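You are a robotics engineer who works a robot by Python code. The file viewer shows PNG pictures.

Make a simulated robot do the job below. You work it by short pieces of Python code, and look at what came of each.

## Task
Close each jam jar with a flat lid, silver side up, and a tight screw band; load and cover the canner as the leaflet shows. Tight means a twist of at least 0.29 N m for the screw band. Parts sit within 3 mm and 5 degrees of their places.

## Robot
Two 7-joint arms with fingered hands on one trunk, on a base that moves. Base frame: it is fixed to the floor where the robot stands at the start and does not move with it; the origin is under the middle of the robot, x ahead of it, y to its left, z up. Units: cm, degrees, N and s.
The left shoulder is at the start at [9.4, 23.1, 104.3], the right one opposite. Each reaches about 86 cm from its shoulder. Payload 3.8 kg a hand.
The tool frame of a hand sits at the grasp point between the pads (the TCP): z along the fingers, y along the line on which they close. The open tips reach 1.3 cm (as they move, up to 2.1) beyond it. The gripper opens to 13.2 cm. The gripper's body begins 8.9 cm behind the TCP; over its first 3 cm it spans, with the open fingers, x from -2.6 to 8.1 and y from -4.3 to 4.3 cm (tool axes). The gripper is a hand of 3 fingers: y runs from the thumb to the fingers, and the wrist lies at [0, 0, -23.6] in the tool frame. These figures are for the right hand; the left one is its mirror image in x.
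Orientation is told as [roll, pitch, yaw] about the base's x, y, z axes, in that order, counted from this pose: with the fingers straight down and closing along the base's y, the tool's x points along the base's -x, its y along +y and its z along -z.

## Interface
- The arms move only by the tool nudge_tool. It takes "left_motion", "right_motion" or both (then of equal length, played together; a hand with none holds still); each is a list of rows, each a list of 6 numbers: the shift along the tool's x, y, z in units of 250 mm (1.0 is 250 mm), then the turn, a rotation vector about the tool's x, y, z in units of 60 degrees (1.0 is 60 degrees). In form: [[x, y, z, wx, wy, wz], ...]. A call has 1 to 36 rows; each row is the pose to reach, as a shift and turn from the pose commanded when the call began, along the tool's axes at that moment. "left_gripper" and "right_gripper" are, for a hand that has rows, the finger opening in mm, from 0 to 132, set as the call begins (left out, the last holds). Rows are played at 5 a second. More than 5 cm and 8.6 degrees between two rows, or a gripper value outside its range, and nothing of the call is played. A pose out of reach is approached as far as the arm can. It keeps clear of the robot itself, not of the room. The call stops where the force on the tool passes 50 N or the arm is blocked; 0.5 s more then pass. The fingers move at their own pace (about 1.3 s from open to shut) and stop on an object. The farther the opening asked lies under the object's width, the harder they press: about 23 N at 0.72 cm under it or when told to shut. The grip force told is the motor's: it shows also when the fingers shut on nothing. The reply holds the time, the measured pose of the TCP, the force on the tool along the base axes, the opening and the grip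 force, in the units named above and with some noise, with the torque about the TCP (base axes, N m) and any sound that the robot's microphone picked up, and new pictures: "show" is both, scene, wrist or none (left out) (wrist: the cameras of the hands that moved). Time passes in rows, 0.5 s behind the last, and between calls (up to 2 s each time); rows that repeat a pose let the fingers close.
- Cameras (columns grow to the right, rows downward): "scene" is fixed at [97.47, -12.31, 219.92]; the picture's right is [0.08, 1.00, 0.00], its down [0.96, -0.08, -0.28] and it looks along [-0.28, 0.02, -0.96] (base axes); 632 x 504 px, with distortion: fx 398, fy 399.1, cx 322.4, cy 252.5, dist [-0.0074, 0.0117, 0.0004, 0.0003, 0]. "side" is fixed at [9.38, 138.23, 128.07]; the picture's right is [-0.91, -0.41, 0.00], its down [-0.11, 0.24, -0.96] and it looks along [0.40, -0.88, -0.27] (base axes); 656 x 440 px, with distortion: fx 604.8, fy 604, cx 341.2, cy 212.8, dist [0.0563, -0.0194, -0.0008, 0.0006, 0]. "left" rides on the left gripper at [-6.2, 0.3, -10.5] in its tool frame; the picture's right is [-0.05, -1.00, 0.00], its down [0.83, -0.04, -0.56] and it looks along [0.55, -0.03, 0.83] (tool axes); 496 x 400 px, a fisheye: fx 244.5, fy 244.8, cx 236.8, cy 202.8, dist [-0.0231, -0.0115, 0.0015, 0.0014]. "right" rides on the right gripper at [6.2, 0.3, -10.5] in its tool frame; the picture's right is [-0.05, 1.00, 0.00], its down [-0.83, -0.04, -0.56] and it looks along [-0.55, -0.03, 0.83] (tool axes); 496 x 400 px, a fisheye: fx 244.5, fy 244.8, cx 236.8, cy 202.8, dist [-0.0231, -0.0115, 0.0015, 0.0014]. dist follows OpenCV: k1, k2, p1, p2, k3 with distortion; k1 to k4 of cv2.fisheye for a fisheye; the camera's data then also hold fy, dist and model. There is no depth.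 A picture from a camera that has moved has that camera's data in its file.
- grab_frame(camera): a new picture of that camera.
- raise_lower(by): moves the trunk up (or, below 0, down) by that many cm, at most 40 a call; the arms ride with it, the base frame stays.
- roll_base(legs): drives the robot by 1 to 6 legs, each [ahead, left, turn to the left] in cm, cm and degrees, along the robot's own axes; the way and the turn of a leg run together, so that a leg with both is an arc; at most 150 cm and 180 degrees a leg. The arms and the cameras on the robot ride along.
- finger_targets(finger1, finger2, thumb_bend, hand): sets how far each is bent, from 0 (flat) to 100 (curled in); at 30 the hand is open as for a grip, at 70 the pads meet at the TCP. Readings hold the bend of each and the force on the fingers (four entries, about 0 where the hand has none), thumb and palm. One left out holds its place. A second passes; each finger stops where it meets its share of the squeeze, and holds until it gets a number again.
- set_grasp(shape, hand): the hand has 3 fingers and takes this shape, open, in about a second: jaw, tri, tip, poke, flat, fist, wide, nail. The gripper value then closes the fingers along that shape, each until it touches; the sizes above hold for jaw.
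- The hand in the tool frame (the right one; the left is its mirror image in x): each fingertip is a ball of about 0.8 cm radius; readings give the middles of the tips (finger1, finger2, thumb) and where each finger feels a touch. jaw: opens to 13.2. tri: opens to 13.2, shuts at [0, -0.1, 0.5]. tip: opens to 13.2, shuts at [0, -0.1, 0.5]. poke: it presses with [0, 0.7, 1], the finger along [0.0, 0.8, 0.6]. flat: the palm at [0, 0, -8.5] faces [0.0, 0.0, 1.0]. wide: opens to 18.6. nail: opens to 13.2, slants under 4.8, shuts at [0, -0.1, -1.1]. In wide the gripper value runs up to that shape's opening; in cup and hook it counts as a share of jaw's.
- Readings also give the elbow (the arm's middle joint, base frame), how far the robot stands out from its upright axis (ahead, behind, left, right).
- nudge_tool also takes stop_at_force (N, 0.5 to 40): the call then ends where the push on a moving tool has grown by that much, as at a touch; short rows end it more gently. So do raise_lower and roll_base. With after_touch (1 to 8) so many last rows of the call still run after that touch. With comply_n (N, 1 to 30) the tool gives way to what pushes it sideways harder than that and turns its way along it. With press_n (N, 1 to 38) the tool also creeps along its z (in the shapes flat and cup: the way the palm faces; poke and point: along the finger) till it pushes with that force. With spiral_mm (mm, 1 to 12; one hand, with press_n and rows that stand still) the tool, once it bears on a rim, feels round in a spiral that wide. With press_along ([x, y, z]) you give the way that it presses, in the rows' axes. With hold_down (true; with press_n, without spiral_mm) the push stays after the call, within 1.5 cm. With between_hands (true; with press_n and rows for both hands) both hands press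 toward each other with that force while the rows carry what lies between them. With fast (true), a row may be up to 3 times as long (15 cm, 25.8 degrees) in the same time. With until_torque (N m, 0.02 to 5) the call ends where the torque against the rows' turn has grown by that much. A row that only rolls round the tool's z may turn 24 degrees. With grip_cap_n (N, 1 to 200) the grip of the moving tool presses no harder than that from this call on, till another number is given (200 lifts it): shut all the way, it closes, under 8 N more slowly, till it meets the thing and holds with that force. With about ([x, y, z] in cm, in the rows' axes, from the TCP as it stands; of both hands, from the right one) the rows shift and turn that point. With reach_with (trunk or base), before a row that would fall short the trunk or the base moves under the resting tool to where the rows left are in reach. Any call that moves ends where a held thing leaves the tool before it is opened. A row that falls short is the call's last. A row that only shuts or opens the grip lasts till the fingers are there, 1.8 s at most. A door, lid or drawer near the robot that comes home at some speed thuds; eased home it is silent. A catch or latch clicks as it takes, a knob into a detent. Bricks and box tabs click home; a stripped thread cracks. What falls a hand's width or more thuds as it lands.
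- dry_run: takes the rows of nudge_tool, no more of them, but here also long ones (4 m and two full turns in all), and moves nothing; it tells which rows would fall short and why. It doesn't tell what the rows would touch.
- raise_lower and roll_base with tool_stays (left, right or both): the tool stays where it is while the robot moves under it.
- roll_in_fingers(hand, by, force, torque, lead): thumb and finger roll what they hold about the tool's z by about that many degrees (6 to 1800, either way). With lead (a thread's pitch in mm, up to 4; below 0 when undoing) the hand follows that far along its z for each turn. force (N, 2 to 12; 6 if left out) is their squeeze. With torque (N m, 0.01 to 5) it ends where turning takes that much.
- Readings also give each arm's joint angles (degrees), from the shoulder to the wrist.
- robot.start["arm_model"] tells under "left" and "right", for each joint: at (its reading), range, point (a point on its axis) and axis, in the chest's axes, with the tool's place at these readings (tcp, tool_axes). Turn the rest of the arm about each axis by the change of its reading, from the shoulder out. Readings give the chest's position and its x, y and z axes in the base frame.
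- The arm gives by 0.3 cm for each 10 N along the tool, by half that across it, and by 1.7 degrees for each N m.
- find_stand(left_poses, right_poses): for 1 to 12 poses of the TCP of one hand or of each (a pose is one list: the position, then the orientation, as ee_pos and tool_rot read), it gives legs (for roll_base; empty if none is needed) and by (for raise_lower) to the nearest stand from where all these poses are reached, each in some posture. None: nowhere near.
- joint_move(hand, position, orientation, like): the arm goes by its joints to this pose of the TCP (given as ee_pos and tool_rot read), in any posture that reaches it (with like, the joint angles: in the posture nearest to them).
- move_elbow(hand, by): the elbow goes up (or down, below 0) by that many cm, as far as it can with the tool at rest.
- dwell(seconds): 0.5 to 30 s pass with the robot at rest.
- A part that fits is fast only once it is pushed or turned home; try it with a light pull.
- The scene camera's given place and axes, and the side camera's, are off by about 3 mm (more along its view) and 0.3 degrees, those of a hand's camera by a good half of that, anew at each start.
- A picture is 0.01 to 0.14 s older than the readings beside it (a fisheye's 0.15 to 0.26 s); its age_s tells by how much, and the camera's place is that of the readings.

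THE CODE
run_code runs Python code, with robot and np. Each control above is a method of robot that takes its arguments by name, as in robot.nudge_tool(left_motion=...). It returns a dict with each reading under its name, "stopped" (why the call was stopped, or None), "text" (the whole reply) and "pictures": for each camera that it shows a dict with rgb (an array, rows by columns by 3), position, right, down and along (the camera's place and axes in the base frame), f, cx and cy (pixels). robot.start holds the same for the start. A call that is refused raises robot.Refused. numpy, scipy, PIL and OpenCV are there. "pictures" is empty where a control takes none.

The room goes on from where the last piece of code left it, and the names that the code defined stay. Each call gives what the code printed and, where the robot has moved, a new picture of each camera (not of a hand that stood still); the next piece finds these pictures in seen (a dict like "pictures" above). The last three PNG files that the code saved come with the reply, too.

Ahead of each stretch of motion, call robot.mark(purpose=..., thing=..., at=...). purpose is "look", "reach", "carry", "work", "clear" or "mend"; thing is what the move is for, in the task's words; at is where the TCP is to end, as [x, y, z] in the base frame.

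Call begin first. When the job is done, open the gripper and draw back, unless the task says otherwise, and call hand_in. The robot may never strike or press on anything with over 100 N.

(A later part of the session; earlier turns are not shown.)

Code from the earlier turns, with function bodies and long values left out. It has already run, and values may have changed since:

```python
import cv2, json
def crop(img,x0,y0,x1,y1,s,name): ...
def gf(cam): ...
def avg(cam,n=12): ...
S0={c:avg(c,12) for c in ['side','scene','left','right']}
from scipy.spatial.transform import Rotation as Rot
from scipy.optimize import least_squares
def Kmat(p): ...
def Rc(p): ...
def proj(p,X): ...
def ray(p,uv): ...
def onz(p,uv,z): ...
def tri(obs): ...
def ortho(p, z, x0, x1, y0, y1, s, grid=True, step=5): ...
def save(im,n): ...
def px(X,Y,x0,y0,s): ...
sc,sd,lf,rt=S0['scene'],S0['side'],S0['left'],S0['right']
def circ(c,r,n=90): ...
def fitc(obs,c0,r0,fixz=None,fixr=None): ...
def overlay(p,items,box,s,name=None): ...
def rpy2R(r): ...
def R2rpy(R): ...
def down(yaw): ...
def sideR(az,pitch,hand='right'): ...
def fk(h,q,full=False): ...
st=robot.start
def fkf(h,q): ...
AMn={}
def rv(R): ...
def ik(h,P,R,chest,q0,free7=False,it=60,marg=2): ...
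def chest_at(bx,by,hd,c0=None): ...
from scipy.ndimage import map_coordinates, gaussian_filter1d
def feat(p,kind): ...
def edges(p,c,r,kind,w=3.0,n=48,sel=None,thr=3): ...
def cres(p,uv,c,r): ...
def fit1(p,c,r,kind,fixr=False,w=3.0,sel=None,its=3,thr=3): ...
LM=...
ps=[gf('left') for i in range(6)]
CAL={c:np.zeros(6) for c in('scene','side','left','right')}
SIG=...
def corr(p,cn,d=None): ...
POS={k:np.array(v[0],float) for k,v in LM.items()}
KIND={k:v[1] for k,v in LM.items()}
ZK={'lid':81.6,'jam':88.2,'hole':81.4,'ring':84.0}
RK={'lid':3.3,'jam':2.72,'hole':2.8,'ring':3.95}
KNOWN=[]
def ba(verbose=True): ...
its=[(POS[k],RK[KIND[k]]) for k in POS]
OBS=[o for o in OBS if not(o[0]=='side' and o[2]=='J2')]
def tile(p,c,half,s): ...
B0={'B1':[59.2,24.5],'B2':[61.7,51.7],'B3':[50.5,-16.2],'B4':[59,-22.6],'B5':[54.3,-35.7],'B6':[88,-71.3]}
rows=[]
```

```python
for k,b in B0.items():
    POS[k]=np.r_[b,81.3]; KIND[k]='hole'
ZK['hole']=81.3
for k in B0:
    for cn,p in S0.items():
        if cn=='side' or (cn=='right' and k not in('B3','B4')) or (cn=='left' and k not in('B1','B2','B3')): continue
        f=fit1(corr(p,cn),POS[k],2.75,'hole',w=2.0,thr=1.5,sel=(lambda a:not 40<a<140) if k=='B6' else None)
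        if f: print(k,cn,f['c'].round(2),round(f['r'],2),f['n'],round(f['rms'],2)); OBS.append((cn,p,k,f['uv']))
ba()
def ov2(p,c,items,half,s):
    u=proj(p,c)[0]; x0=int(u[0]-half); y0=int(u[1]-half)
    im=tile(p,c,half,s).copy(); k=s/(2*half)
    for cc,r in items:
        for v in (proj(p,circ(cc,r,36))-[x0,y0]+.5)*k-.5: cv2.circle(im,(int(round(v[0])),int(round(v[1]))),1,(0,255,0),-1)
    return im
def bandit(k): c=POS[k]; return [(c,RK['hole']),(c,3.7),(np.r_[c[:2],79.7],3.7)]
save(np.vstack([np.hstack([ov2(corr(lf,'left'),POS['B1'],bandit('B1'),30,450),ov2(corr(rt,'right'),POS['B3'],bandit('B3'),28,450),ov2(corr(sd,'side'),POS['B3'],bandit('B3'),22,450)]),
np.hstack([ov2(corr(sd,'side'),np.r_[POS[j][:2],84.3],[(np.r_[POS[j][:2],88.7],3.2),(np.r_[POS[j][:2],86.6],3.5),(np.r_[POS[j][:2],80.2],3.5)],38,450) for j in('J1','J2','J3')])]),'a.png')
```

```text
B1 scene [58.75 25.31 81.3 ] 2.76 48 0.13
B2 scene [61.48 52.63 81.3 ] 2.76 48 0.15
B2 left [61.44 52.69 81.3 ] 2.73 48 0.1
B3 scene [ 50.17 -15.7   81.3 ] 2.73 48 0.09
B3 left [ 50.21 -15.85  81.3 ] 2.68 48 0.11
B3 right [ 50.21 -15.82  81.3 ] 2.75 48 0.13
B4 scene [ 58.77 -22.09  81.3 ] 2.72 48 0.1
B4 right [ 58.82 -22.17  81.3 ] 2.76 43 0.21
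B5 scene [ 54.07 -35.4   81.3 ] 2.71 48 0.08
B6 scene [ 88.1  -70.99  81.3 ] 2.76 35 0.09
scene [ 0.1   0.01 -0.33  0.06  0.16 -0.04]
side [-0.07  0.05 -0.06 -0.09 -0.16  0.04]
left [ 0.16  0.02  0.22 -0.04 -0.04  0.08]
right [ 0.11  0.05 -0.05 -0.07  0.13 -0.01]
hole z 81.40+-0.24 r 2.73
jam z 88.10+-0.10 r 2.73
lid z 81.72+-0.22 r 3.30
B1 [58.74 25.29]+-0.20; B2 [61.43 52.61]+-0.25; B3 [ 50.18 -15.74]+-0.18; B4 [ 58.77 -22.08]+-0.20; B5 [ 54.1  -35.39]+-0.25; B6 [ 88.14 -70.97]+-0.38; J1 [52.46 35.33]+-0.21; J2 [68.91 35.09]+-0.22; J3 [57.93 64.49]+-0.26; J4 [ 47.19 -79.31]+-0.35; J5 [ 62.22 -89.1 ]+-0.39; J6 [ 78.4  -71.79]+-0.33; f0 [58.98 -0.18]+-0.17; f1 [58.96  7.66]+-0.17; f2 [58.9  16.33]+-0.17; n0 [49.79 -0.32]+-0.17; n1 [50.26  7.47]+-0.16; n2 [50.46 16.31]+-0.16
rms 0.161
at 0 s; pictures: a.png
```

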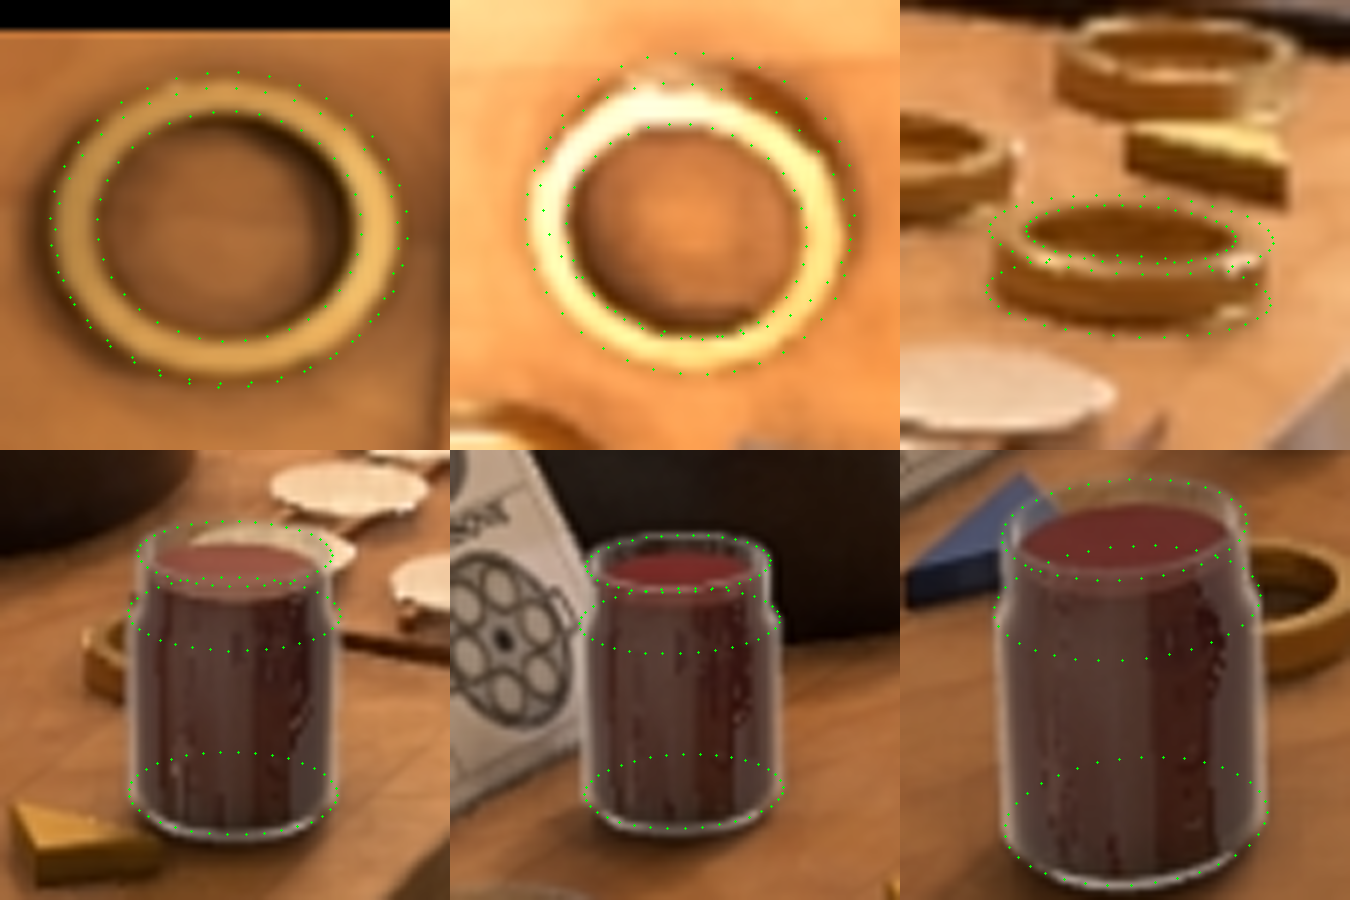

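```python
rng=np.random.default_rng(0)
def sols(h,P,R,ch,n=60,free7=False):
    m=AMn[h]; out=[]
    for i in range(n):
        q,e,pts=ik(h,P,R,ch,rng.uniform(m['lo'],m['hi']),free7,50,marg=1)
        if e<0.05:
            mg=np.minimum(q-m['lo'],m['hi']-q); out.append((q,pts,mg[:6].min() if free7 else mg.min()))
    return out
def showsols(h,P,R,ch,free7=False,n=60,k=8):
    o=sols(h,P,R,ch,n,free7); o.sort(key=lambda t:-t[1][3,2])
    print(h,np.round(P,1),len(o))
    for q,pts,mg in o[::max(1,len(o)//k)]: print('   q',q.round(0),'elbow',pts[3].round(0),'wrist',pts[5].round(0),'marg %.0f'%mg)
ch1=chest_at(22.6,-11,0)
showsols('right',[64,-10,83.7],sideR(85,18),ch1,n=100,k=14)
showsols('right',[47.2,-79.3,83.7],sideR(-72,18),ch1,n=100,k=10)
showsols('left',[64,-9.5,88],down(0),ch1,True)
showsols('left',[59,16.3,82],down(0),ch1,True)
showsols('left',[88,11.5,95],down(0),ch1,True)
```

```text
right [ 64.  -10.   83.7] 71
   q [ 133.   69. -131.  129.   79.   25.   90.] elbow [ 57. -53. 112.] wrist [ 62. -32.  91.] marg 15
   q [ -51.  146.   57.  121. -116.  -22.  -73.] elbow [ 54. -54. 110.] wrist [ 62. -32.  91.] marg 1
   q [ 116.   75. -108.  129. -120.  -12.  -75.] elbow [ 55. -57. 106.] wrist [ 62. -32.  91.] marg 15
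   q [ 110.   76. -101.  129.   48.    9.  116.] elbow [ 55. -58. 105.] wrist [ 62. -32.  91.] marg 15
   q [ 103.   77.  -93.  130. -154.   -7.  -42.] elbow [ 54. -59. 103.] wrist [ 62. -32.  91.] marg 10
   q [ 102.   77.  -91.  129. -163.   -7.  -34.] elbow [ 54. -59. 103.] wrist [ 62. -32.  91.] marg 1
   q [ 97.  77. -86. 129.  -6.   6. 168.] elbow [ 54. -59. 102.] wrist [ 62. -32.  91.] marg 4
   q [  93.   77.  -81.  129.  -27.    7. -171.] elbow [ 53. -59. 100.] wrist [ 62. -32.  91.] marg 1
   q [ 89.  76. -76. 129. 137.  -9.  24.] elbow [ 53. -60.  99.] wrist [ 62. -32.  91.] marg 15
   q [  75.   72.  -58.  129.  -70.   17. -131.] elbow [ 51. -60.  94.] wrist [ 62. -32.  91.] marg 15
   q [  47.   41.  -16.  128.  -94.   58. -122.] elbow [ 44. -52.  77.] wrist [ 62. -32.  91.] marg 16
   q [  48.  -13.   18.  128. -119.  114. -138.] elbow [ 40. -26.  72.] wrist [ 62. -32.  91.] marg 1
   q [  47.  -10.   16.  128.   63. -111.   44.] elbow [ 40. -27.  71.] wrist [ 62. -32.  91.] marg 4
   q [  46.   -5.   13.  128.   66. -106.   46.] elbow [ 40. -30.  71.] wrist [ 62. -32.  91.] marg 9
   q [ 45.   3.   7. 127.  70. -98.  50.] elbow [ 41. -34.  70.] wrist [ 62. -32.  91.] marg 17
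right [ 47.2 -79.3  83.7] 43
   q [ 14. 137. -63. 140.   6. -80. -92.] elbow [ 39. -59. 121.] wrist [ 40. -58.  91.] marg 4
   q [169.  79. 131. 136.   4. -83. -78.] elbow [ 46. -58. 120.] wrist [ 40. -58.  91.] marg 1
   q [  92.  138. -121.  140.   -3.  -81. -128.] elbow [ 23. -63. 115.] wrist [ 40. -58.  91.] marg 4
   q [ 110.  145. -131.  139.   -6.  -80. -140.] elbow [ 19. -63. 111.] wrist [ 40. -58.  91.] marg 2
   q [ -65.   77.   48.  137.   -1.  -84. -141.] elbow [ 19. -65. 111.] wrist [ 40. -58.  91.] marg 1
   q [ -57.   73.   45.  137.   -2.  -84. -148.] elbow [ 16. -65. 108.] wrist [ 40. -58.  91.] marg 7
   q [116.  35. 134. 139.   8. -76. -14.] elbow [ 64. -42. 101.] wrist [ 40. -58.  91.] marg 5
   q [-23.  44.  43. 139.  -7. -81. 170.] elbow [ 10. -59.  89.] wrist [ 40. -58.  91.] marg 2
   q [ 88.  13. 118. 140.   5. -71.  27.] elbow [ 59. -36.  83.] wrist [ 40. -58.  91.] marg 4
   q [  7.  17.  57. 140.  -8. -75. 126.] elbow [ 19. -47.  73.] wrist [ 40. -58.  91.] marg 4
   q [ 20.   9.  66. 140.  -7. -73. 109.] elbow [ 25. -43.  70.] wrist [ 40. -58.  91.] marg 4
left [64.  -9.5 88. ] 15
   q [ 167.   43. -122.  113.  132.  -55.  165.] elbow [ 55.  15. 127.] wrist [ 64. -10. 112.] marg 3
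   q [ 167.   43. -122.  113.  131.  -56.  165.] elbow [ 55.  15. 127.] wrist [ 64. -10. 112.] marg 3
   q [ 166.   43. -121.  113.  -50.   56.  -15.] elbow [ 55.  15. 127.] wrist [ 64. -10. 112.] marg 4
   q [ 155.   48. -108.  113.  -60.   66.  353.] elbow [ 58.  18. 122.] wrist [ 64. -10. 112.] marg 15
   q [ 155.   48. -108.  113.  120.  -66.  173.] elbow [ 58.  18. 122.] wrist [ 64. -10. 112.] marg 15
   q [ 149.   49. -100.  113.  -64.   72.   -3.] elbow [ 60.  19. 120.] wrist [ 64. -10. 112.] marg 21
   q [126.  48. -72. 113. -77.  92.   4.] elbow [ 63.  20. 110.] wrist [ 64. -10. 112.] marg 23
   q [ 118.   45.  -62.  113.   98. -101. -175.] elbow [ 64.  20. 106.] wrist [ 64. -10. 112.] marg 14
   q [118.  45. -61. 113. -82. 101.   6.] elbow [ 64.  20. 105.] wrist [ 64. -10. 112.] marg 14
   q [116.  43. -59. 113. -83. 104. 366.] elbow [ 64.  19. 104.] wrist [ 64. -10. 112.] marg 11
   q [111.  40. -52. 113. -86. 110.   6.] elbow [ 64.  19. 101.] wrist [ 64. -10. 112.] marg 5
   q [ 109.   38.  -49.  112.   92. -113. -173.] elbow [ 64.  18. 100.] wrist [ 64. -10. 112.] marg 2
   q [108.  38. -48. 112. -88. 114.   7.] elbow [ 64.  18. 100.] wrist [ 64. -10. 112.] marg 1
   q [ 108.   38.  -48.  112.   91. -114.  187.] elbow [64. 18. 99.] wrist [ 64. -10. 112.] marg 1
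   q [ 108.   38.  -48.  112.   91. -114.  187.] elbow [64. 18. 99.] wrist [ 64. -10. 112.] marg 1
left [59.  16.3 82. ] 41
   q [ 14. 146.   7. 134. -56.  45. -43.] elbow [ 42.  31. 125.] wrist [ 59.  16. 106.] marg 1
   q [ 13. 144.   8. 134. -58.  47. -42.] elbow [ 42.  32. 125.] wrist [ 59.  16. 106.] marg 3
   q [  5. 131.  23. 134. 112. -60. 147.] elbow [ 42.  37. 120.] wrist [ 59.  16. 106.] marg 10
   q [ 169.   95. -143.  139.  -80.   67.  -27.] elbow [ 44.  39. 117.] wrist [ 59.  16. 106.] marg 1
   q [-30. 121.  62. 132. 103. -74. 151.] elbow [ 43.  40. 113.] wrist [ 59.  16. 106.] marg 12
   q [125. 101. -92. 140. -81.  78. -25.] elbow [ 44.  41. 111.] wrist [ 59.  16. 106.] marg 4
   q [ 100.  100.  -64.  139.   99.  -83. -205.] elbow [ 44.  42. 109.] wrist [ 59.  16. 106.] marg 5
   q [ 61.  83. -15. 138. -85. 104. 338.] elbow [45. 42. 98.] wrist [ 59.  16. 106.] marg 6
   q [ 57.  73.  -7. 137. -88. 114. -21.] elbow [46. 40. 93.] wrist [ 59.  16. 106.] marg 1
left [88.  11.5 95. ] 33
   q [ 152.   49. -133.   55.  -40.   83.  -71.] elbow [ 59.  20. 120.] wrist [ 88.  11. 119.] marg 14
   q [ 149.   52. -124.   55.  132.  -85.  112.] elbow [ 60.  21. 119.] wrist [ 88.  11. 119.] marg 21
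   q [ 150.    7.  126.   55. -118.  -92.   64.] elbow [ 60.   1. 116.] wrist [ 88.  11. 119.] marg 20
   q [137.  55. -96.  56. 112. -95. 118.] elbow [ 61.  23. 115.] wrist [ 88.  11. 119.] marg 20
   q [139.   2.  98.  56.  86. 105. 241.] elbow [ 62.  -0. 111.] wrist [ 88.  11. 119.] marg 10
   q [ 137.    2.   94.   56.   90.  107. -119.] elbow [ 62.   0. 110.] wrist [ 88.  11. 119.] marg 8
   q [120.  51. -54.  55. -98. 112. -59.] elbow [ 63.  23. 108.] wrist [ 88.  11. 119.] marg 3
   q [ 119.   51.  -51.   55. -100.  113.  -60.] elbow [ 63.  23. 107.] wrist [ 88.  11. 119.] marg 2
   q [ 119.   50.  -50.   55. -101.  114.  -60.] elbow [ 63.  23. 107.] wrist [ 88.  11. 119.] marg 1
at 0 s; pictures: none, as the robot has not moved
```

```python
from scipy.spatial.transform import Slerp
from scipy.interpolate import PchipInterpolator
LAST=dict(robot.start); CMD={}
def meas(h,r=None):
    r=r or LAST; return np.array(r[h+'_ee_pos'],float),rpy2R(r[h+'_tool_rot'])
for h in('left','right'): CMD[h]=meas(h)
def yawof(R): return R2rpy(R)[2]
def dense(start,wps,rnd=4.0):
    # wps: list of (pos,R or None, [extra turn about base z, deg]); corners rounded; returns dense poses
    Ps=[np.array(start[0],float)]+[np.array(w[0],float) for w in wps]
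    pts=[Ps[0]]; key=[0]
    for i in range(1,len(Ps)):
        if i<len(Ps)-1:
            a,b,c=Ps[i-1],Ps[i],Ps[i+1]; la,lb=np.linalg.norm(b-a),np.linalg.norm(c-b)
            rr=wps[i-1][2] if len(wps[i-1])>2 else rnd
            ra,rb=min(rr,la*(0.5 if i>1 else 0.9)),min(rr,lb*(0.5 if i<len(Ps)-2 else 0.9))
            p0=b-(b-a)/max(la,1e-9)*ra; p2=b+(c-b)/max(lb,1e-9)*rb
            s=pts[-1]
            pts+=[s+(p0-s)*t for t in np.linspace(0,1,61)[1:]]
            for j,t in enumerate(np.linspace(0,1,41)[1:]):
                pts.append((1-t)**2*p0+2*t*(1-t)*b+t*t*p2)
                if j==19: key.append(len(pts)-1)
        else:
            s=pts[-1]; pts+=[s+(Ps[i]-s)*t for t in np.linspace(0,1,61)[1:]]; key.append(len(pts)-1)
    pts=np.array(pts); L=np.r_[0,np.cumsum(np.linalg.norm(np.diff(pts,axis=0),axis=1)+1e-5)]
    # orientation: R matrix, or a number = turn about base z from the previous key
    ks=[(0,start[1])]; segs=[]
    for i,w in enumerate(wps):
        if w[1] is None: continue
        Rp=ks[-1][1]
        if np.isscalar(w[1]): v=np.array([0,0,np.radians(w[1])])
        else: v=rv(w[1]@Rp.T)
        segs.append((ks[-1][0],key[i+1],Rp,v)); ks.append((key[i+1],Rot.from_rotvec(v).as_matrix()@Rp))
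    Rs=np.array([ks[-1][1]]*len(pts))
    for a,b,Rp,v in segs:
        t=(L[a:b+1]-L[a])/(L[b]-L[a]); Rs[a:b+1]=Rot.from_rotvec(t[:,None]*v).as_matrix()@Rp
    return pts,Rs
def tcost(pts,Rs,v,w):
    dp=np.linalg.norm(np.diff(pts,axis=0),axis=1); da=np.degrees(Rot.from_matrix(Rs[1:]@Rs[:-1].transpose(0,2,1)).magnitude())
    return np.r_[0,np.cumsum(np.maximum(dp/v,da/w)+1e-7)]
def ease(n,e0,e1):
    s=np.ones(n)
    for i in range(n): s[i]=min(1,(i+1)/(e0+1),(n-i)/(e1+1))
    return s
def nrows(T,e0,e1):
    n=1
    while ease(n,e0,e1).sum()<T: n+=1
    return n
def sample(pts,Rs,T,n,e0,e1):
    s=np.cumsum(ease(n,e0,e1)); s=s/s[-1]*T[-1]; f=np.interp(s,T,np.arange(len(T))); out=[]
    for x in f:
        i=min(int(x),len(T)-2); t=x-i
        out.append((pts[i]*(1-t)+pts[i+1]*t,Rot.from_rotvec(t*rv(Rs[i+1]@Rs[i].T)).as_matrix()@Rs[i]))
    return out
def torows(start,poses):
    p0,R0_=start; rows=[]; prev=np.zeros(3)
    for p,R in poses:
        w=rv(R0_.T@R); n=np.linalg.norm(w)
        if n>1e-6:
            c=[w+w/n*2*np.pi*k for k in(-1,0,1)]; w=min(c,key=lambda u:np.linalg.norm(u-prev))
        prev=w; rows.append([float(x) for x in np.r_[R0_.T@(p-p0)/25,np.degrees(w)/60]])
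    return rows
def plan(spec,v=4.6,w=8.2,e0=2,e1=2,starts=None,n=None):
    starts=starts or CMD; D={}
    for h,wps in spec.items():
        pts,Rs=dense(starts[h],wps); D[h]=(pts,Rs,tcost(pts,Rs,v,w))
    n=n or max(nrows(d[2][-1],e0,e1) for d in D.values())
    return {h:sample(*d,n,e0,e1) for h,d in D.items()}
def dry(pl,starts=None):
    starts=starts or CMD; kw={}
    for h,ps in pl.items():
        if len(ps)>36: ps=[ps[int(round(i))] for i in np.linspace(0,len(ps)-1,36)]
        kw[h+'_motion']=torows(starts[h],ps)
    return robot.dry_run(**kw)['text']
def simik(h,ps,ch,q0,every=3):
    q=np.array(q0,float)
    for i,(p,R) in enumerate(ps):
        q,e,pts=ik(h,p,R,ch,q)
        if i%every==0 or i==len(ps)-1 or e>0.1: print('  ',i,p.round(0),'q',q.round(0),'elbow',pts[3].round(0),'e %.2f'%e)
    return q
off=np.array([-22,8,0.])
W=np.array([65,-10.5])
def tst(h,pts):
    ps=[(np.array(p,float)+off,R) for p,R in pts]
    print(robot.dry_run(**{h+'_motion':torows(CMD[h],ps)})['text'].split('\n'+h+' fingertips')[0])
tst('left',[([58,64.5,98],down(0)),([58,64.5,86.5],down(0)),([58,64.5,99],down(0)),([55,20,99],down(0)),([65,-10.5,95],down(0)),([65,-10.5,88],down(0)),([59,16.3,92],down(40)),([59,16.3,82],down(40)),([65,-10.5,95],down(60)),([61.4,52.6,92],down(140)),([61.4,52.6,81],down(140)),([65,-10.5,95],down(150)),([65,-10.5,89],down(150)),([65,-10.5,89],down(50)),([65,-10.5,89],down(-50)),([65,-10.5,89],down(-150)),([65,-10.5,104],down(-100)),([78,5,104],down(-60)),([88,11.4,96],down(-60)),([88,11.4,90],down(-60)),([88,2.7,97],down(-60)),([88,2.7,103],down(-60))])
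tst('right',[([60,-14,100],rpy2R([0,30,-50])),([65,-12,90],sideR(85,18)),([65,-11,84],sideR(85,18))])
```

```text
Traceback (most recent call last):
  File "code13", line 87, in <module>
    tst('left',[([58,64.5,98],down(0)),([58,64.5,86.5],down(0)),([58,64.5,99],down(0)),([55,20,99],down(0)),([65,-10.5,95],down(0)),([65,-10.5,88],down(0)),([59,16.3,92],down(40)),([59,16.3,82],down(40)),([65,-10.5,95],down(60)),([61.4,52.6,92],down(140)),([61.4,52.6,81],down(140)),([65,-10.5,95],down(150)),([65,-10.5,89],down(150)),([65,-10.5,89],down(50)),([65,-10.5,89],down(-50)),([65,-10.5,89],down(-150)),([65,-10.5,104],down(-100)),([78,5,104],down(-60)),([88,11.4,96],down(-60)),([88,11.4,90],down(-60)),([88,2.7,97],down(-60)),([88,2.7,103],down(-60))])
    ~~~^^^^^^^^^^^^^^^^^^^^^^^^^^^^^^^^^^^^^^^^^^^^^^^^^^^^^^^^^^^^^^^^^^^^^^^^^^^^^^^^^^^^^^^^^^^^^^^^^^^^^^^^^^^^^^^^^^^^^^^^^^^^^^^^^^^^^^^^^^^^^^^^^^^^^^^^^^^^^^^^^^^^^^^^^^^^^^^^^^^^^^^^^^^^^^^^^^^^^^^^^^^^^^^^^^^^^^^^^^^^^^^^^^^^^^^^^^^^^^^^^^^^^^^^^^^^^^^^^^^^^^^^^^^^^^^^^^^^^^^^^^^^^^^^^^^^^^^^^^^^^^^^^^^^^^^^^^^^^^^^^^^^^^^^^^^^^^^^^^^^^^^^^^^^^^^^^^^^^^^^^^^^^^^^^^^^^^^^^^^^^^^^^^^^^^^^^^^^^^^^^^^^^^^^^^^^^^^^^^^^^^^^^^^^^^^^^^^^^^^^^^^^^^^^^^^^^^^^^^^^^^^^^^^^^^^^^^^^^^^^^^^^^^^^^^^^^^^^^^^^^^^^^^^^^^^^^^^^^^^^^^^^^^^^^^^^^^^^^^^^^^^^^^^^^^^^^^^^^
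  File "code13", line 86, in tst
    print(robot.dry_run(**{h+'_motion':torows(CMD[h],ps)})['text'].split('\n'+h+' fingertips')[0])
          ~~~~~~~~~~~~~^^^^^^^^^^^^^^^^^^^^^^^^^^^^^^^^^^^
Refused: row 18 goes too far
at 0 s; pictures: scene, side
```

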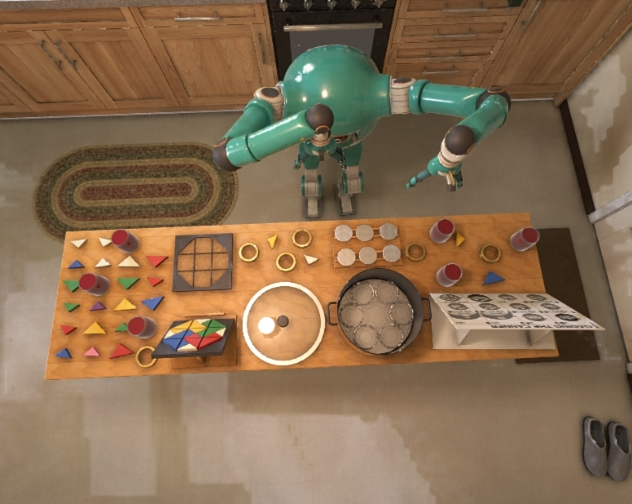

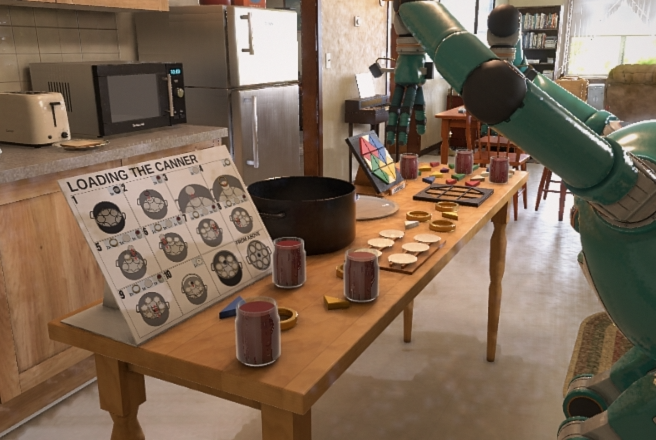

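```python
tst('left',[([58,64.5,98],down(0)),([58,64.5,86.5],down(0)),([58,64.5,99],down(0)),([58,20,99],down(0)),([65,-10.5,95],down(0)),([65,-10.5,88],down(0)),([59,16.3,92],down(40)),([59,16.3,82],down(40)),([65,-10.5,95],down(60)),([61.4,52.6,92],down(140)),([61.4,52.6,81],down(140))])
tst('left',[([65,-10.5,95],down(150)),([65,-10.5,89],down(150)),([65,-10.5,89],down(50)),([65,-10.5,89],down(-50)),([65,-10.5,89],down(-150)),([65,-10.5,104],down(-100)),([78,5,104],down(-60)),([88,11.4,96],down(-60)),([88,11.4,90],down(-60)),([88,2.7,97],down(-60)),([88,2.7,103],down(-60))])
tst('left',[([60,25,95],down(60)),([58.7,25.3,81],down(100)),([52.5,35.3,97],down(0)),([52.5,35.3,87],down(0)),([60,0,95],down(0)),([50.2,-15.7,92],down(60)),([50.2,-15.7,81],down(60))])
tst('right',[([60,-14,100],rpy2R([0,30,-50])),([65,-12,90],sideR(85,18)),([65,-11,84],sideR(85,18))])
ch1=chest_at(22,-8,0)
s1={h:(CMD[h][0]-off,CMD[h][1]) for h in CMD}
pl=plan({'right':[([65,-16,94],sideR(85,24),6),([65,-11,84],sideR(85,18))]},starts=s1)
simik('right',pl['right'],ch1,st['right_joint angles'],2)
```

```text
left hand would fall short: row 1, 2 (row 1: joint 1, 6 at its end (1 is at the shoulder); short by 33.6 cm and 0.0 degrees; another posture of the arm reaches the last pose; with reach_with the robot looks for a place from which the rows are in reach)
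every row is in reach
left hand would fall short: row 6, 7 (row 6: the arm would meet the other arm; short by 13.1 cm and 41.0 degrees; another posture of the arm reaches the last pose; with reach_with the robot looks for a place from which the rows are in reach)
every row is in reach
   0 [ 59. -16. 109.] q [ 141.   57.  -54.  105.  127. -113.    6.] elbow [ 58. -43. 119.] e 0.02
   2 [ 59. -16. 107.] q [ 136.   61.  -54.  106.  129. -106.   12.] elbow [ 58. -45. 116.] e 0.00
   4 [ 60. -16. 105.] q [129.  67. -54. 108. 131. -97.  18.] elbow [ 57. -49. 114.] e 0.00
   6 [ 61. -16. 103.] q [121.  74. -53. 112. 133. -86.  23.] elbow [ 55. -52. 111.] e 0.00
   8 [ 62. -16. 100.] q [113.  80. -53. 116. 136. -74.  27.] elbow [ 53. -56. 109.] e 0.00
   10 [ 63. -16.  98.] q [104.  87. -53. 120. 139. -60.  30.] elbow [ 50. -58. 108.] e 0.00
   12 [ 64. -16.  96.] q [ 95.  92. -54. 126. 142. -44.  32.] elbow [ 47. -60. 107.] e 0.00
   14 [ 65. -15.  92.] q [ 86.  93. -56. 130. 145. -28.  31.] elbow [ 46. -61. 105.] e 0.00
   16 [ 65. -12.  85.] q [ 78.  82. -60. 127. 141. -21.  21.] elbow [ 48. -59.  99.] e 0.00
   17 [ 65. -11.  84.] q [ 76.  80. -60. 126. 140. -19.  20.] elbow [ 49. -59.  98.] e 0.00
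at 0 s; pictures: scene, side
```

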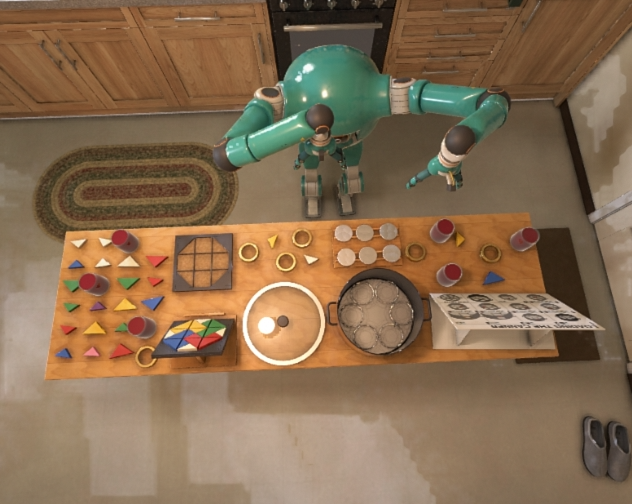

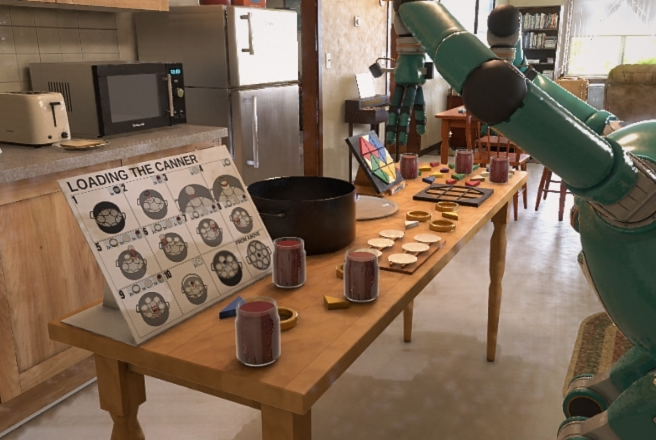

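```python
showsols('left',[58,64.5,98],down(0),ch1,True)
showsols('left',[58,64.5,87],down(0),ch1,True)
pl=plan({'left':[([65,30,98],None,10),([58,64.5,96],down(0))]},starts=s1)
simik('left',pl['left'],ch1,st['left_joint angles'],2)
tst('left',pl['left'])
pl=plan({'left':[([66,30,96],None,10),([58,64.5,94],down(0))]},starts=s1)
tst('left',pl['left'])
tst('left',[([66,20,96],down(0)),([58,64.5,96],down(0)),([58,64.5,87],down(0))])
```

```text
left [58.  64.5 98. ] 54
   q [ 160.   68.  111.   50.   37.   87. -168.] elbow [ 50.  36. 121.] wrist [ 58.  64. 122.] marg 10
   q [-14. 144. -59.  42.  24.  90. 202.] elbow [ 46.  37. 119.] wrist [ 58.  64. 122.] marg 3
   q [ 28. 125. -25.  44. 133. -95.  48.] elbow [ 37.  43. 117.] wrist [ 58.  64. 122.] marg 20
   q [ 140.   65.   94.   50. -112.  -99.    3.] elbow [ 54.  35. 116.] wrist [ 58.  64. 122.] marg 16
   q [  81.  113.  -44.   48.  -80.  107. -125.] elbow [ 37.  46. 112.] wrist [ 58.  64. 122.] marg 8
   q [ 110.  113.  -69.   50.   95. -108.   55.] elbow [ 37.  46. 112.] wrist [ 58.  64. 122.] marg 7
   q [ -64.  110.  109.   41.   91. -109.   54.] elbow [ 37.  46. 112.] wrist [ 58.  64. 122.] marg 2
   q [ 140.  113.  -95.   50.   91. -109.   55.] elbow [ 37.  46. 112.] wrist [ 58.  64. 122.] marg 6
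   q [ 122.   66.   79.   50.  -84. -113.    1.] elbow [ 55.  37. 110.] wrist [ 58.  64. 122.] marg 2
left [58.  64.5 87. ] 54
   q [ 164.   75.  131.   60. -163.  -66.   20.] elbow [ 48.  38. 120.] wrist [ 58.  64. 111.] marg 1
   q [ -17.  142.  -47.   57. -163.  -70. -337.] elbow [ 46.  38. 118.] wrist [ 58.  64. 111.] marg 1
   q [  65.  118.  -61.   61.  -57.   82. -124.] elbow [ 35.  46. 113.] wrist [ 58.  64. 111.] marg 29
   q [-65. 104.  82.  55. -70.  87. 239.] elbow [ 34.  47. 111.] wrist [ 58.  64. 111.] marg 1
   q [ -64.  104.   81.   55.  110.  -87. -301.] elbow [ 34.  47. 111.] wrist [ 58.  64. 111.] marg 2
   q [ -38.  103.   61.   56.  -75.   91. -120.] elbow [ 34.  47. 109.] wrist [ 58.  64. 111.] marg 24
   q [ -11.   99.   44.   57.  -84.   97. -119.] elbow [ 34.  48. 107.] wrist [ 58.  64. 111.] marg 18
   q [   7.   94.   39.   58.   85. -104. -298.] elbow [ 34.  48. 104.] wrist [ 58.  64. 111.] marg 11
   q [ 102.   58.   87.   62.  -72. -111.   -3.] elbow [ 57.  36. 101.] wrist [ 58.  64. 111.] marg 4
   0 [ 68.  19. 110.] q [159.  81. -91.  91. -58. 113. -43.] elbow [ 48.  37. 121.] e 0.00
   2 [ 67.  24. 105.] q [155.  92. -93. 101. -61. 109. -46.] elbow [ 45.  41. 118.] e 0.00
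   4 [ 65.  30. 100.] q [151. 104. -95. 107. -67. 106. -55.] elbow [ 40.  45. 114.] e 0.00
   6 [63. 39. 98.] q [149. 114. -97. 104. -73. 107. -69.] elbow [ 36.  46. 112.] e 0.00
   8 [61. 47. 97.] q [148. 119. -98.  93. -79. 109. -85.] elbow [ 33.  47. 110.] e 0.00
   10 [60. 56. 96.] q [ 146.  120.  -99.   77.  -84.  109. -103.] elbow [ 33.  47. 110.] e 0.00
   12 [58. 63. 96.] q [ 144.  116. -101.   58.  -87.  107. -119.] elbow [ 35.  47. 111.] e 0.00
   13 [58. 64. 96.] q [ 144.  114. -102.   53.  -87.  106. -123.] elbow [ 36.  46. 111.] e 0.00
every row is in reach
every row is in reach
every row is in reach
at 0 s; pictures: scene, side
```

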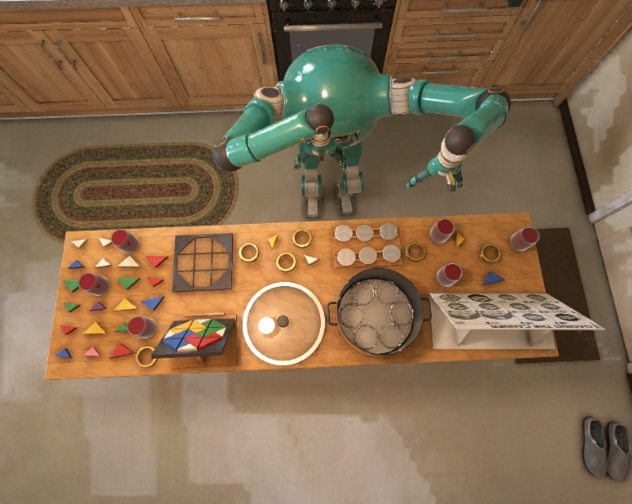

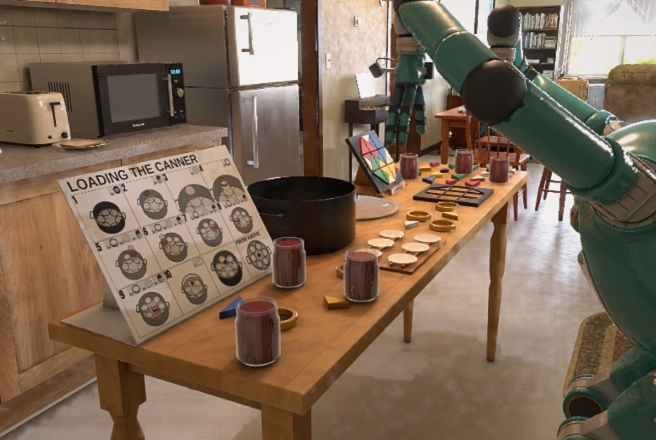

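```python
LOG=[]
def chest(r=None):
    r=r or LAST; return np.array(r['chest position'],float),np.array(r['chest axes'],float).T
def rep(r,hands=('left','right'),full=False):
    print('t',r.get('time_s'),'stopped:',r['stopped'])
    for h in hands:
        if h+'_ee_pos' not in r: continue
        p,R=meas(h,r); dp=p-CMD[h][0]; dw=np.degrees(rv(R@CMD[h][1].T))
        print(' ',h[0].upper(),p,r[h+'_tool_rot'],'err',dp.round(2),dw.round(1),'F',r[h+'_wrist_force'],'T',r[h+'_wrist_torque'])
        print('    open',r[h+'_opening'],'grip',r[h+'_finger_force'],'ff',r[h+'_finger forces'][:2],r[h+'_finger forces'][4:],'tips',r[h+'_fingertips'],'q',np.round(r[h+'_joint angles']).astype(int).tolist(),'elb',np.round(r[h+'_elbow']).astype(int).tolist())
    known=('time_s','left_','right_','trunk travel','robot x','stands out','chest ','pictures','stopped','text')
    for k,v in r.items():
        if not k.startswith(known) or 'touch' in k or 'mean' in k: print('   *',k,':',v)
    if full: print(r['text'])
def upd(r):
    LAST.update({k:v for k,v in r.items() if k!='pictures'}); LOG.append({k:v for k,v in r.items() if k!='pictures'})
for h in CMD: CMD[h]=(CMD[h][0],down(0))
robot.mark(purpose='reach',thing='jam jar',at=[68.7,17.9,111.6])
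r=robot.roll_base(legs=[[22,-8,0]])
upd(r); print(r['text'])
```

```text
time_s: 2.1
left_ee_pos: [68.33, 17.7, 111.37]
left_tool_rot: [0.0, 0.1, 0.0]
left_wrist_force: [-0.2, -0.2, 0.5]
left_wrist_torque: [0.0, 0.01, 0.0]
left_opening: 13.17
left_finger_force: 0.0
left_shape: jaw
left_bend: [30.0, 30.0, 30.0]
left_finger forces: [0.0, 0.1, 0.0, 0.1, 0.0, 0.0]
left_fingertips: [[-1.22, 7.44, 0.5], [1.25, 7.41, 0.5], [0.03, -7.55, 0.4]]
left_joint angles: [156.6, 78.9, -86.1, 89.0, -58.4, 115.1, -40.9]
left_elbow: [49.25, 35.85, 120.97]
right_ee_pos: [58.24, -15.77, 109.25]
right_tool_rot: [0.0, 0.0, 0.0]
right_wrist_force: [0.3, -0.4, -0.7]
right_wrist_torque: [-0.01, -0.01, 0.0]
right_opening: 13.2
right_finger_force: 0.1
right_shape: jaw
right_bend: [30.0, 30.0, 30.0]
right_finger forces: [0.0, 0.0, 0.0, 0.0, 0.1, 0.0]
right_fingertips: [[1.23, 7.41, 0.48], [-1.16, 7.36, 0.51], [0.04, -7.52, 0.38]]
right_joint angles: [141.5, 55.4, -52.7, 105.2, 126.5, -115.2, 5.3]
right_elbow: [58.28, -41.65, 118.41]
trunk travel left (down, up): [-32.5, 15.7]
robot x, y, heading: [21.9, -7.78, 0.3]
stands out: [55.4, 28.3, 51.0, 41.0]
chest position: [26.89, -8.18, 102.41]
chest axes: [[0.8575, 0.0, -0.5145], [0.0001, 1.0, 0.0002], [0.5145, -0.0002, 0.8575]]
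at 2 s; pictures: scene, right, left, side
```

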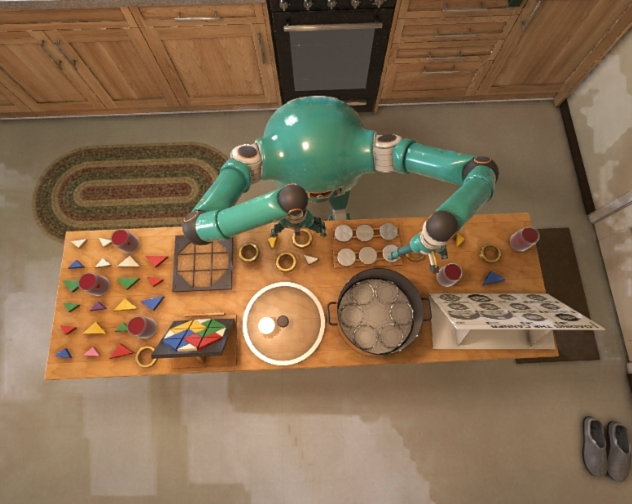

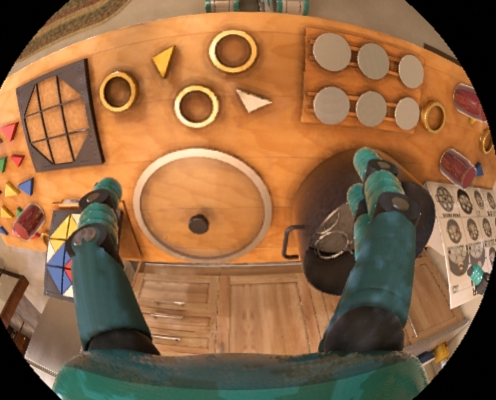

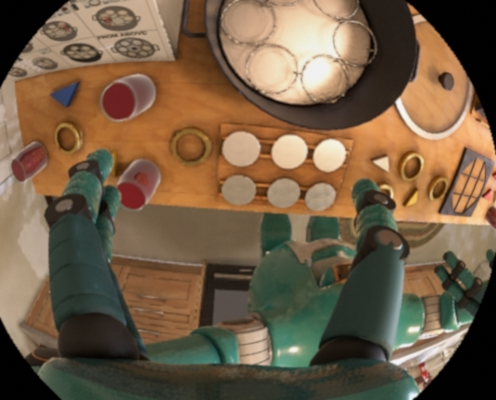

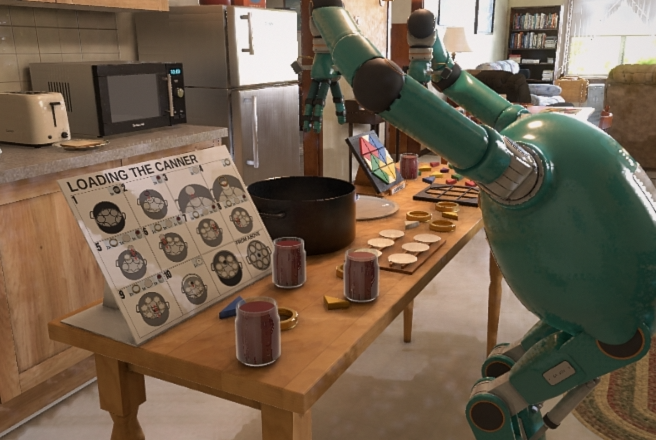

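```python
def addview(cn,names,n=4,w=3,show=None,sel={},p=None):
    p=p or avg(cn,n); pc=corr(p,cn); it=[]
    for k in names:
        f=fit1(pc,POS[k],RK[KIND[k]],KIND[k],w=w,thr=1.5,sel=sel.get(k))
        if f and f['n']>=20 and abs(f['r']-RK[KIND[k]])<0.12:
            print(k,cn,'d',(f['c']-POS[k])[:2].round(2),'r',round(f['r'],2),f['n'],round(f['rms'],2)); OBS.append((cn,p,k,f['uv'])); it.append((f['c'],f['r']))
        else: print(k,cn,'rejected',f and (f['c'].round(2),round(f['r'],2),f['n']))
    if show: overlay(pc,it,(0,0,p['rgb'].shape[1],p['rgb'].shape[0]),2.5,show)
    return p
pL1=addview('left',['n0','n1','n2','f0','f1','f2','B1','B2','B4','B5','J1','J2'],n=8)
pR1=addview('right',['n0','n1','n2','f0','f1','f2','B1','B3','B4','B5'],n=8)
ba()
crop(pL1['rgb'],180,0,430,140,6,'a.png')
crop(pR1['rgb'],120,130,440,300,4,'b.png')
crop(pL1['rgb'],0,0,200,100,7,'c.png')
```

```text
n0 left d [0.24 0.12] r 3.31 48 0.14
n1 left d [0.19 0.09] r 3.31 48 0.16
n2 left d [0.2  0.03] r 3.31 47 0.16
f0 left d [0.18 0.12] r 3.31 48 0.15
f1 left d [0.16 0.08] r 3.31 48 0.13
f2 left d [0.17 0.02] r 3.32 48 0.2
B1 left d [0.18 0.1 ] r 2.76 48 0.2
B2 left d [ 0.18 -0.04] r 2.73 43 0.13
B4 left d [0.24 0.2 ] r 2.66 48 0.12
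B5 left d [0.27 0.24] r 2.61 48 0.17
J1 left d [0.03 0.05] r 2.66 28 0.19
J2 left d [0.17 0.  ] r 2.8 43 0.26
n0 right d [ 0.25 -0.05] r 3.27 48 0.17
n1 right d [ 0.22 -0.08] r 3.27 48 0.16
n2 right d [ 0.22 -0.13] r 3.28 48 0.17
f0 right d [ 0.22 -0.02] r 3.27 48 0.17
f1 right d [ 0.19 -0.07] r 3.28 48 0.19
f2 right d [ 0.17 -0.12] r 3.29 48 0.2
B1 right d [ 0.11 -0.19] r 2.73 45 0.14
B3 right d [ 0.26 -0.04] r 2.75 48 0.12
B4 right d [ 0.26 -0.03] r 2.74 48 0.13
B5 right d [0.32 0.01] r 2.73 48 0.12
scene [ 0.1   0.07 -0.7   0.02  0.15 -0.13]
side [-0.08  0.11 -0.13 -0.15 -0.19  0.04]
left [ 0.09 -0.04  0.26 -0.09  0.01  0.02]
right [ 0.03 -0.01 -0.1  -0.    0.16  0.02]
hole z 81.10+-0.16 r 2.75
jam z 88.12+-0.10 r 2.75
lid z 81.49+-0.16 r 3.32
B1 [58.76 25.43]+-0.16; B2 [61.45 52.83]+-0.20; B3 [ 50.25 -15.84]+-0.16; B4 [ 58.9 -22.2]+-0.16; B5 [ 54.24 -35.58]+-0.18; B6 [ 88.46 -71.24]+-0.29; J1 [52.51 35.42]+-0.19; J2 [69.04 35.1 ]+-0.16; J3 [57.97 64.61]+-0.23; J4 [ 47.45 -79.52]+-0.28; J5 [ 62.52 -89.32]+-0.31; J6 [ 78.71 -71.95]+-0.26; f0 [59.06 -0.16]+-0.15; f1 [59.03  7.7 ]+-0.15; f2 [58.95 16.38]+-0.15; n0 [49.85 -0.32]+-0.15; n1 [50.3   7.51]+-0.15; n2 [50.49 16.35]+-0.15
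rms 0.178
at 2 s; pictures: a.png, b.png, c.png
```

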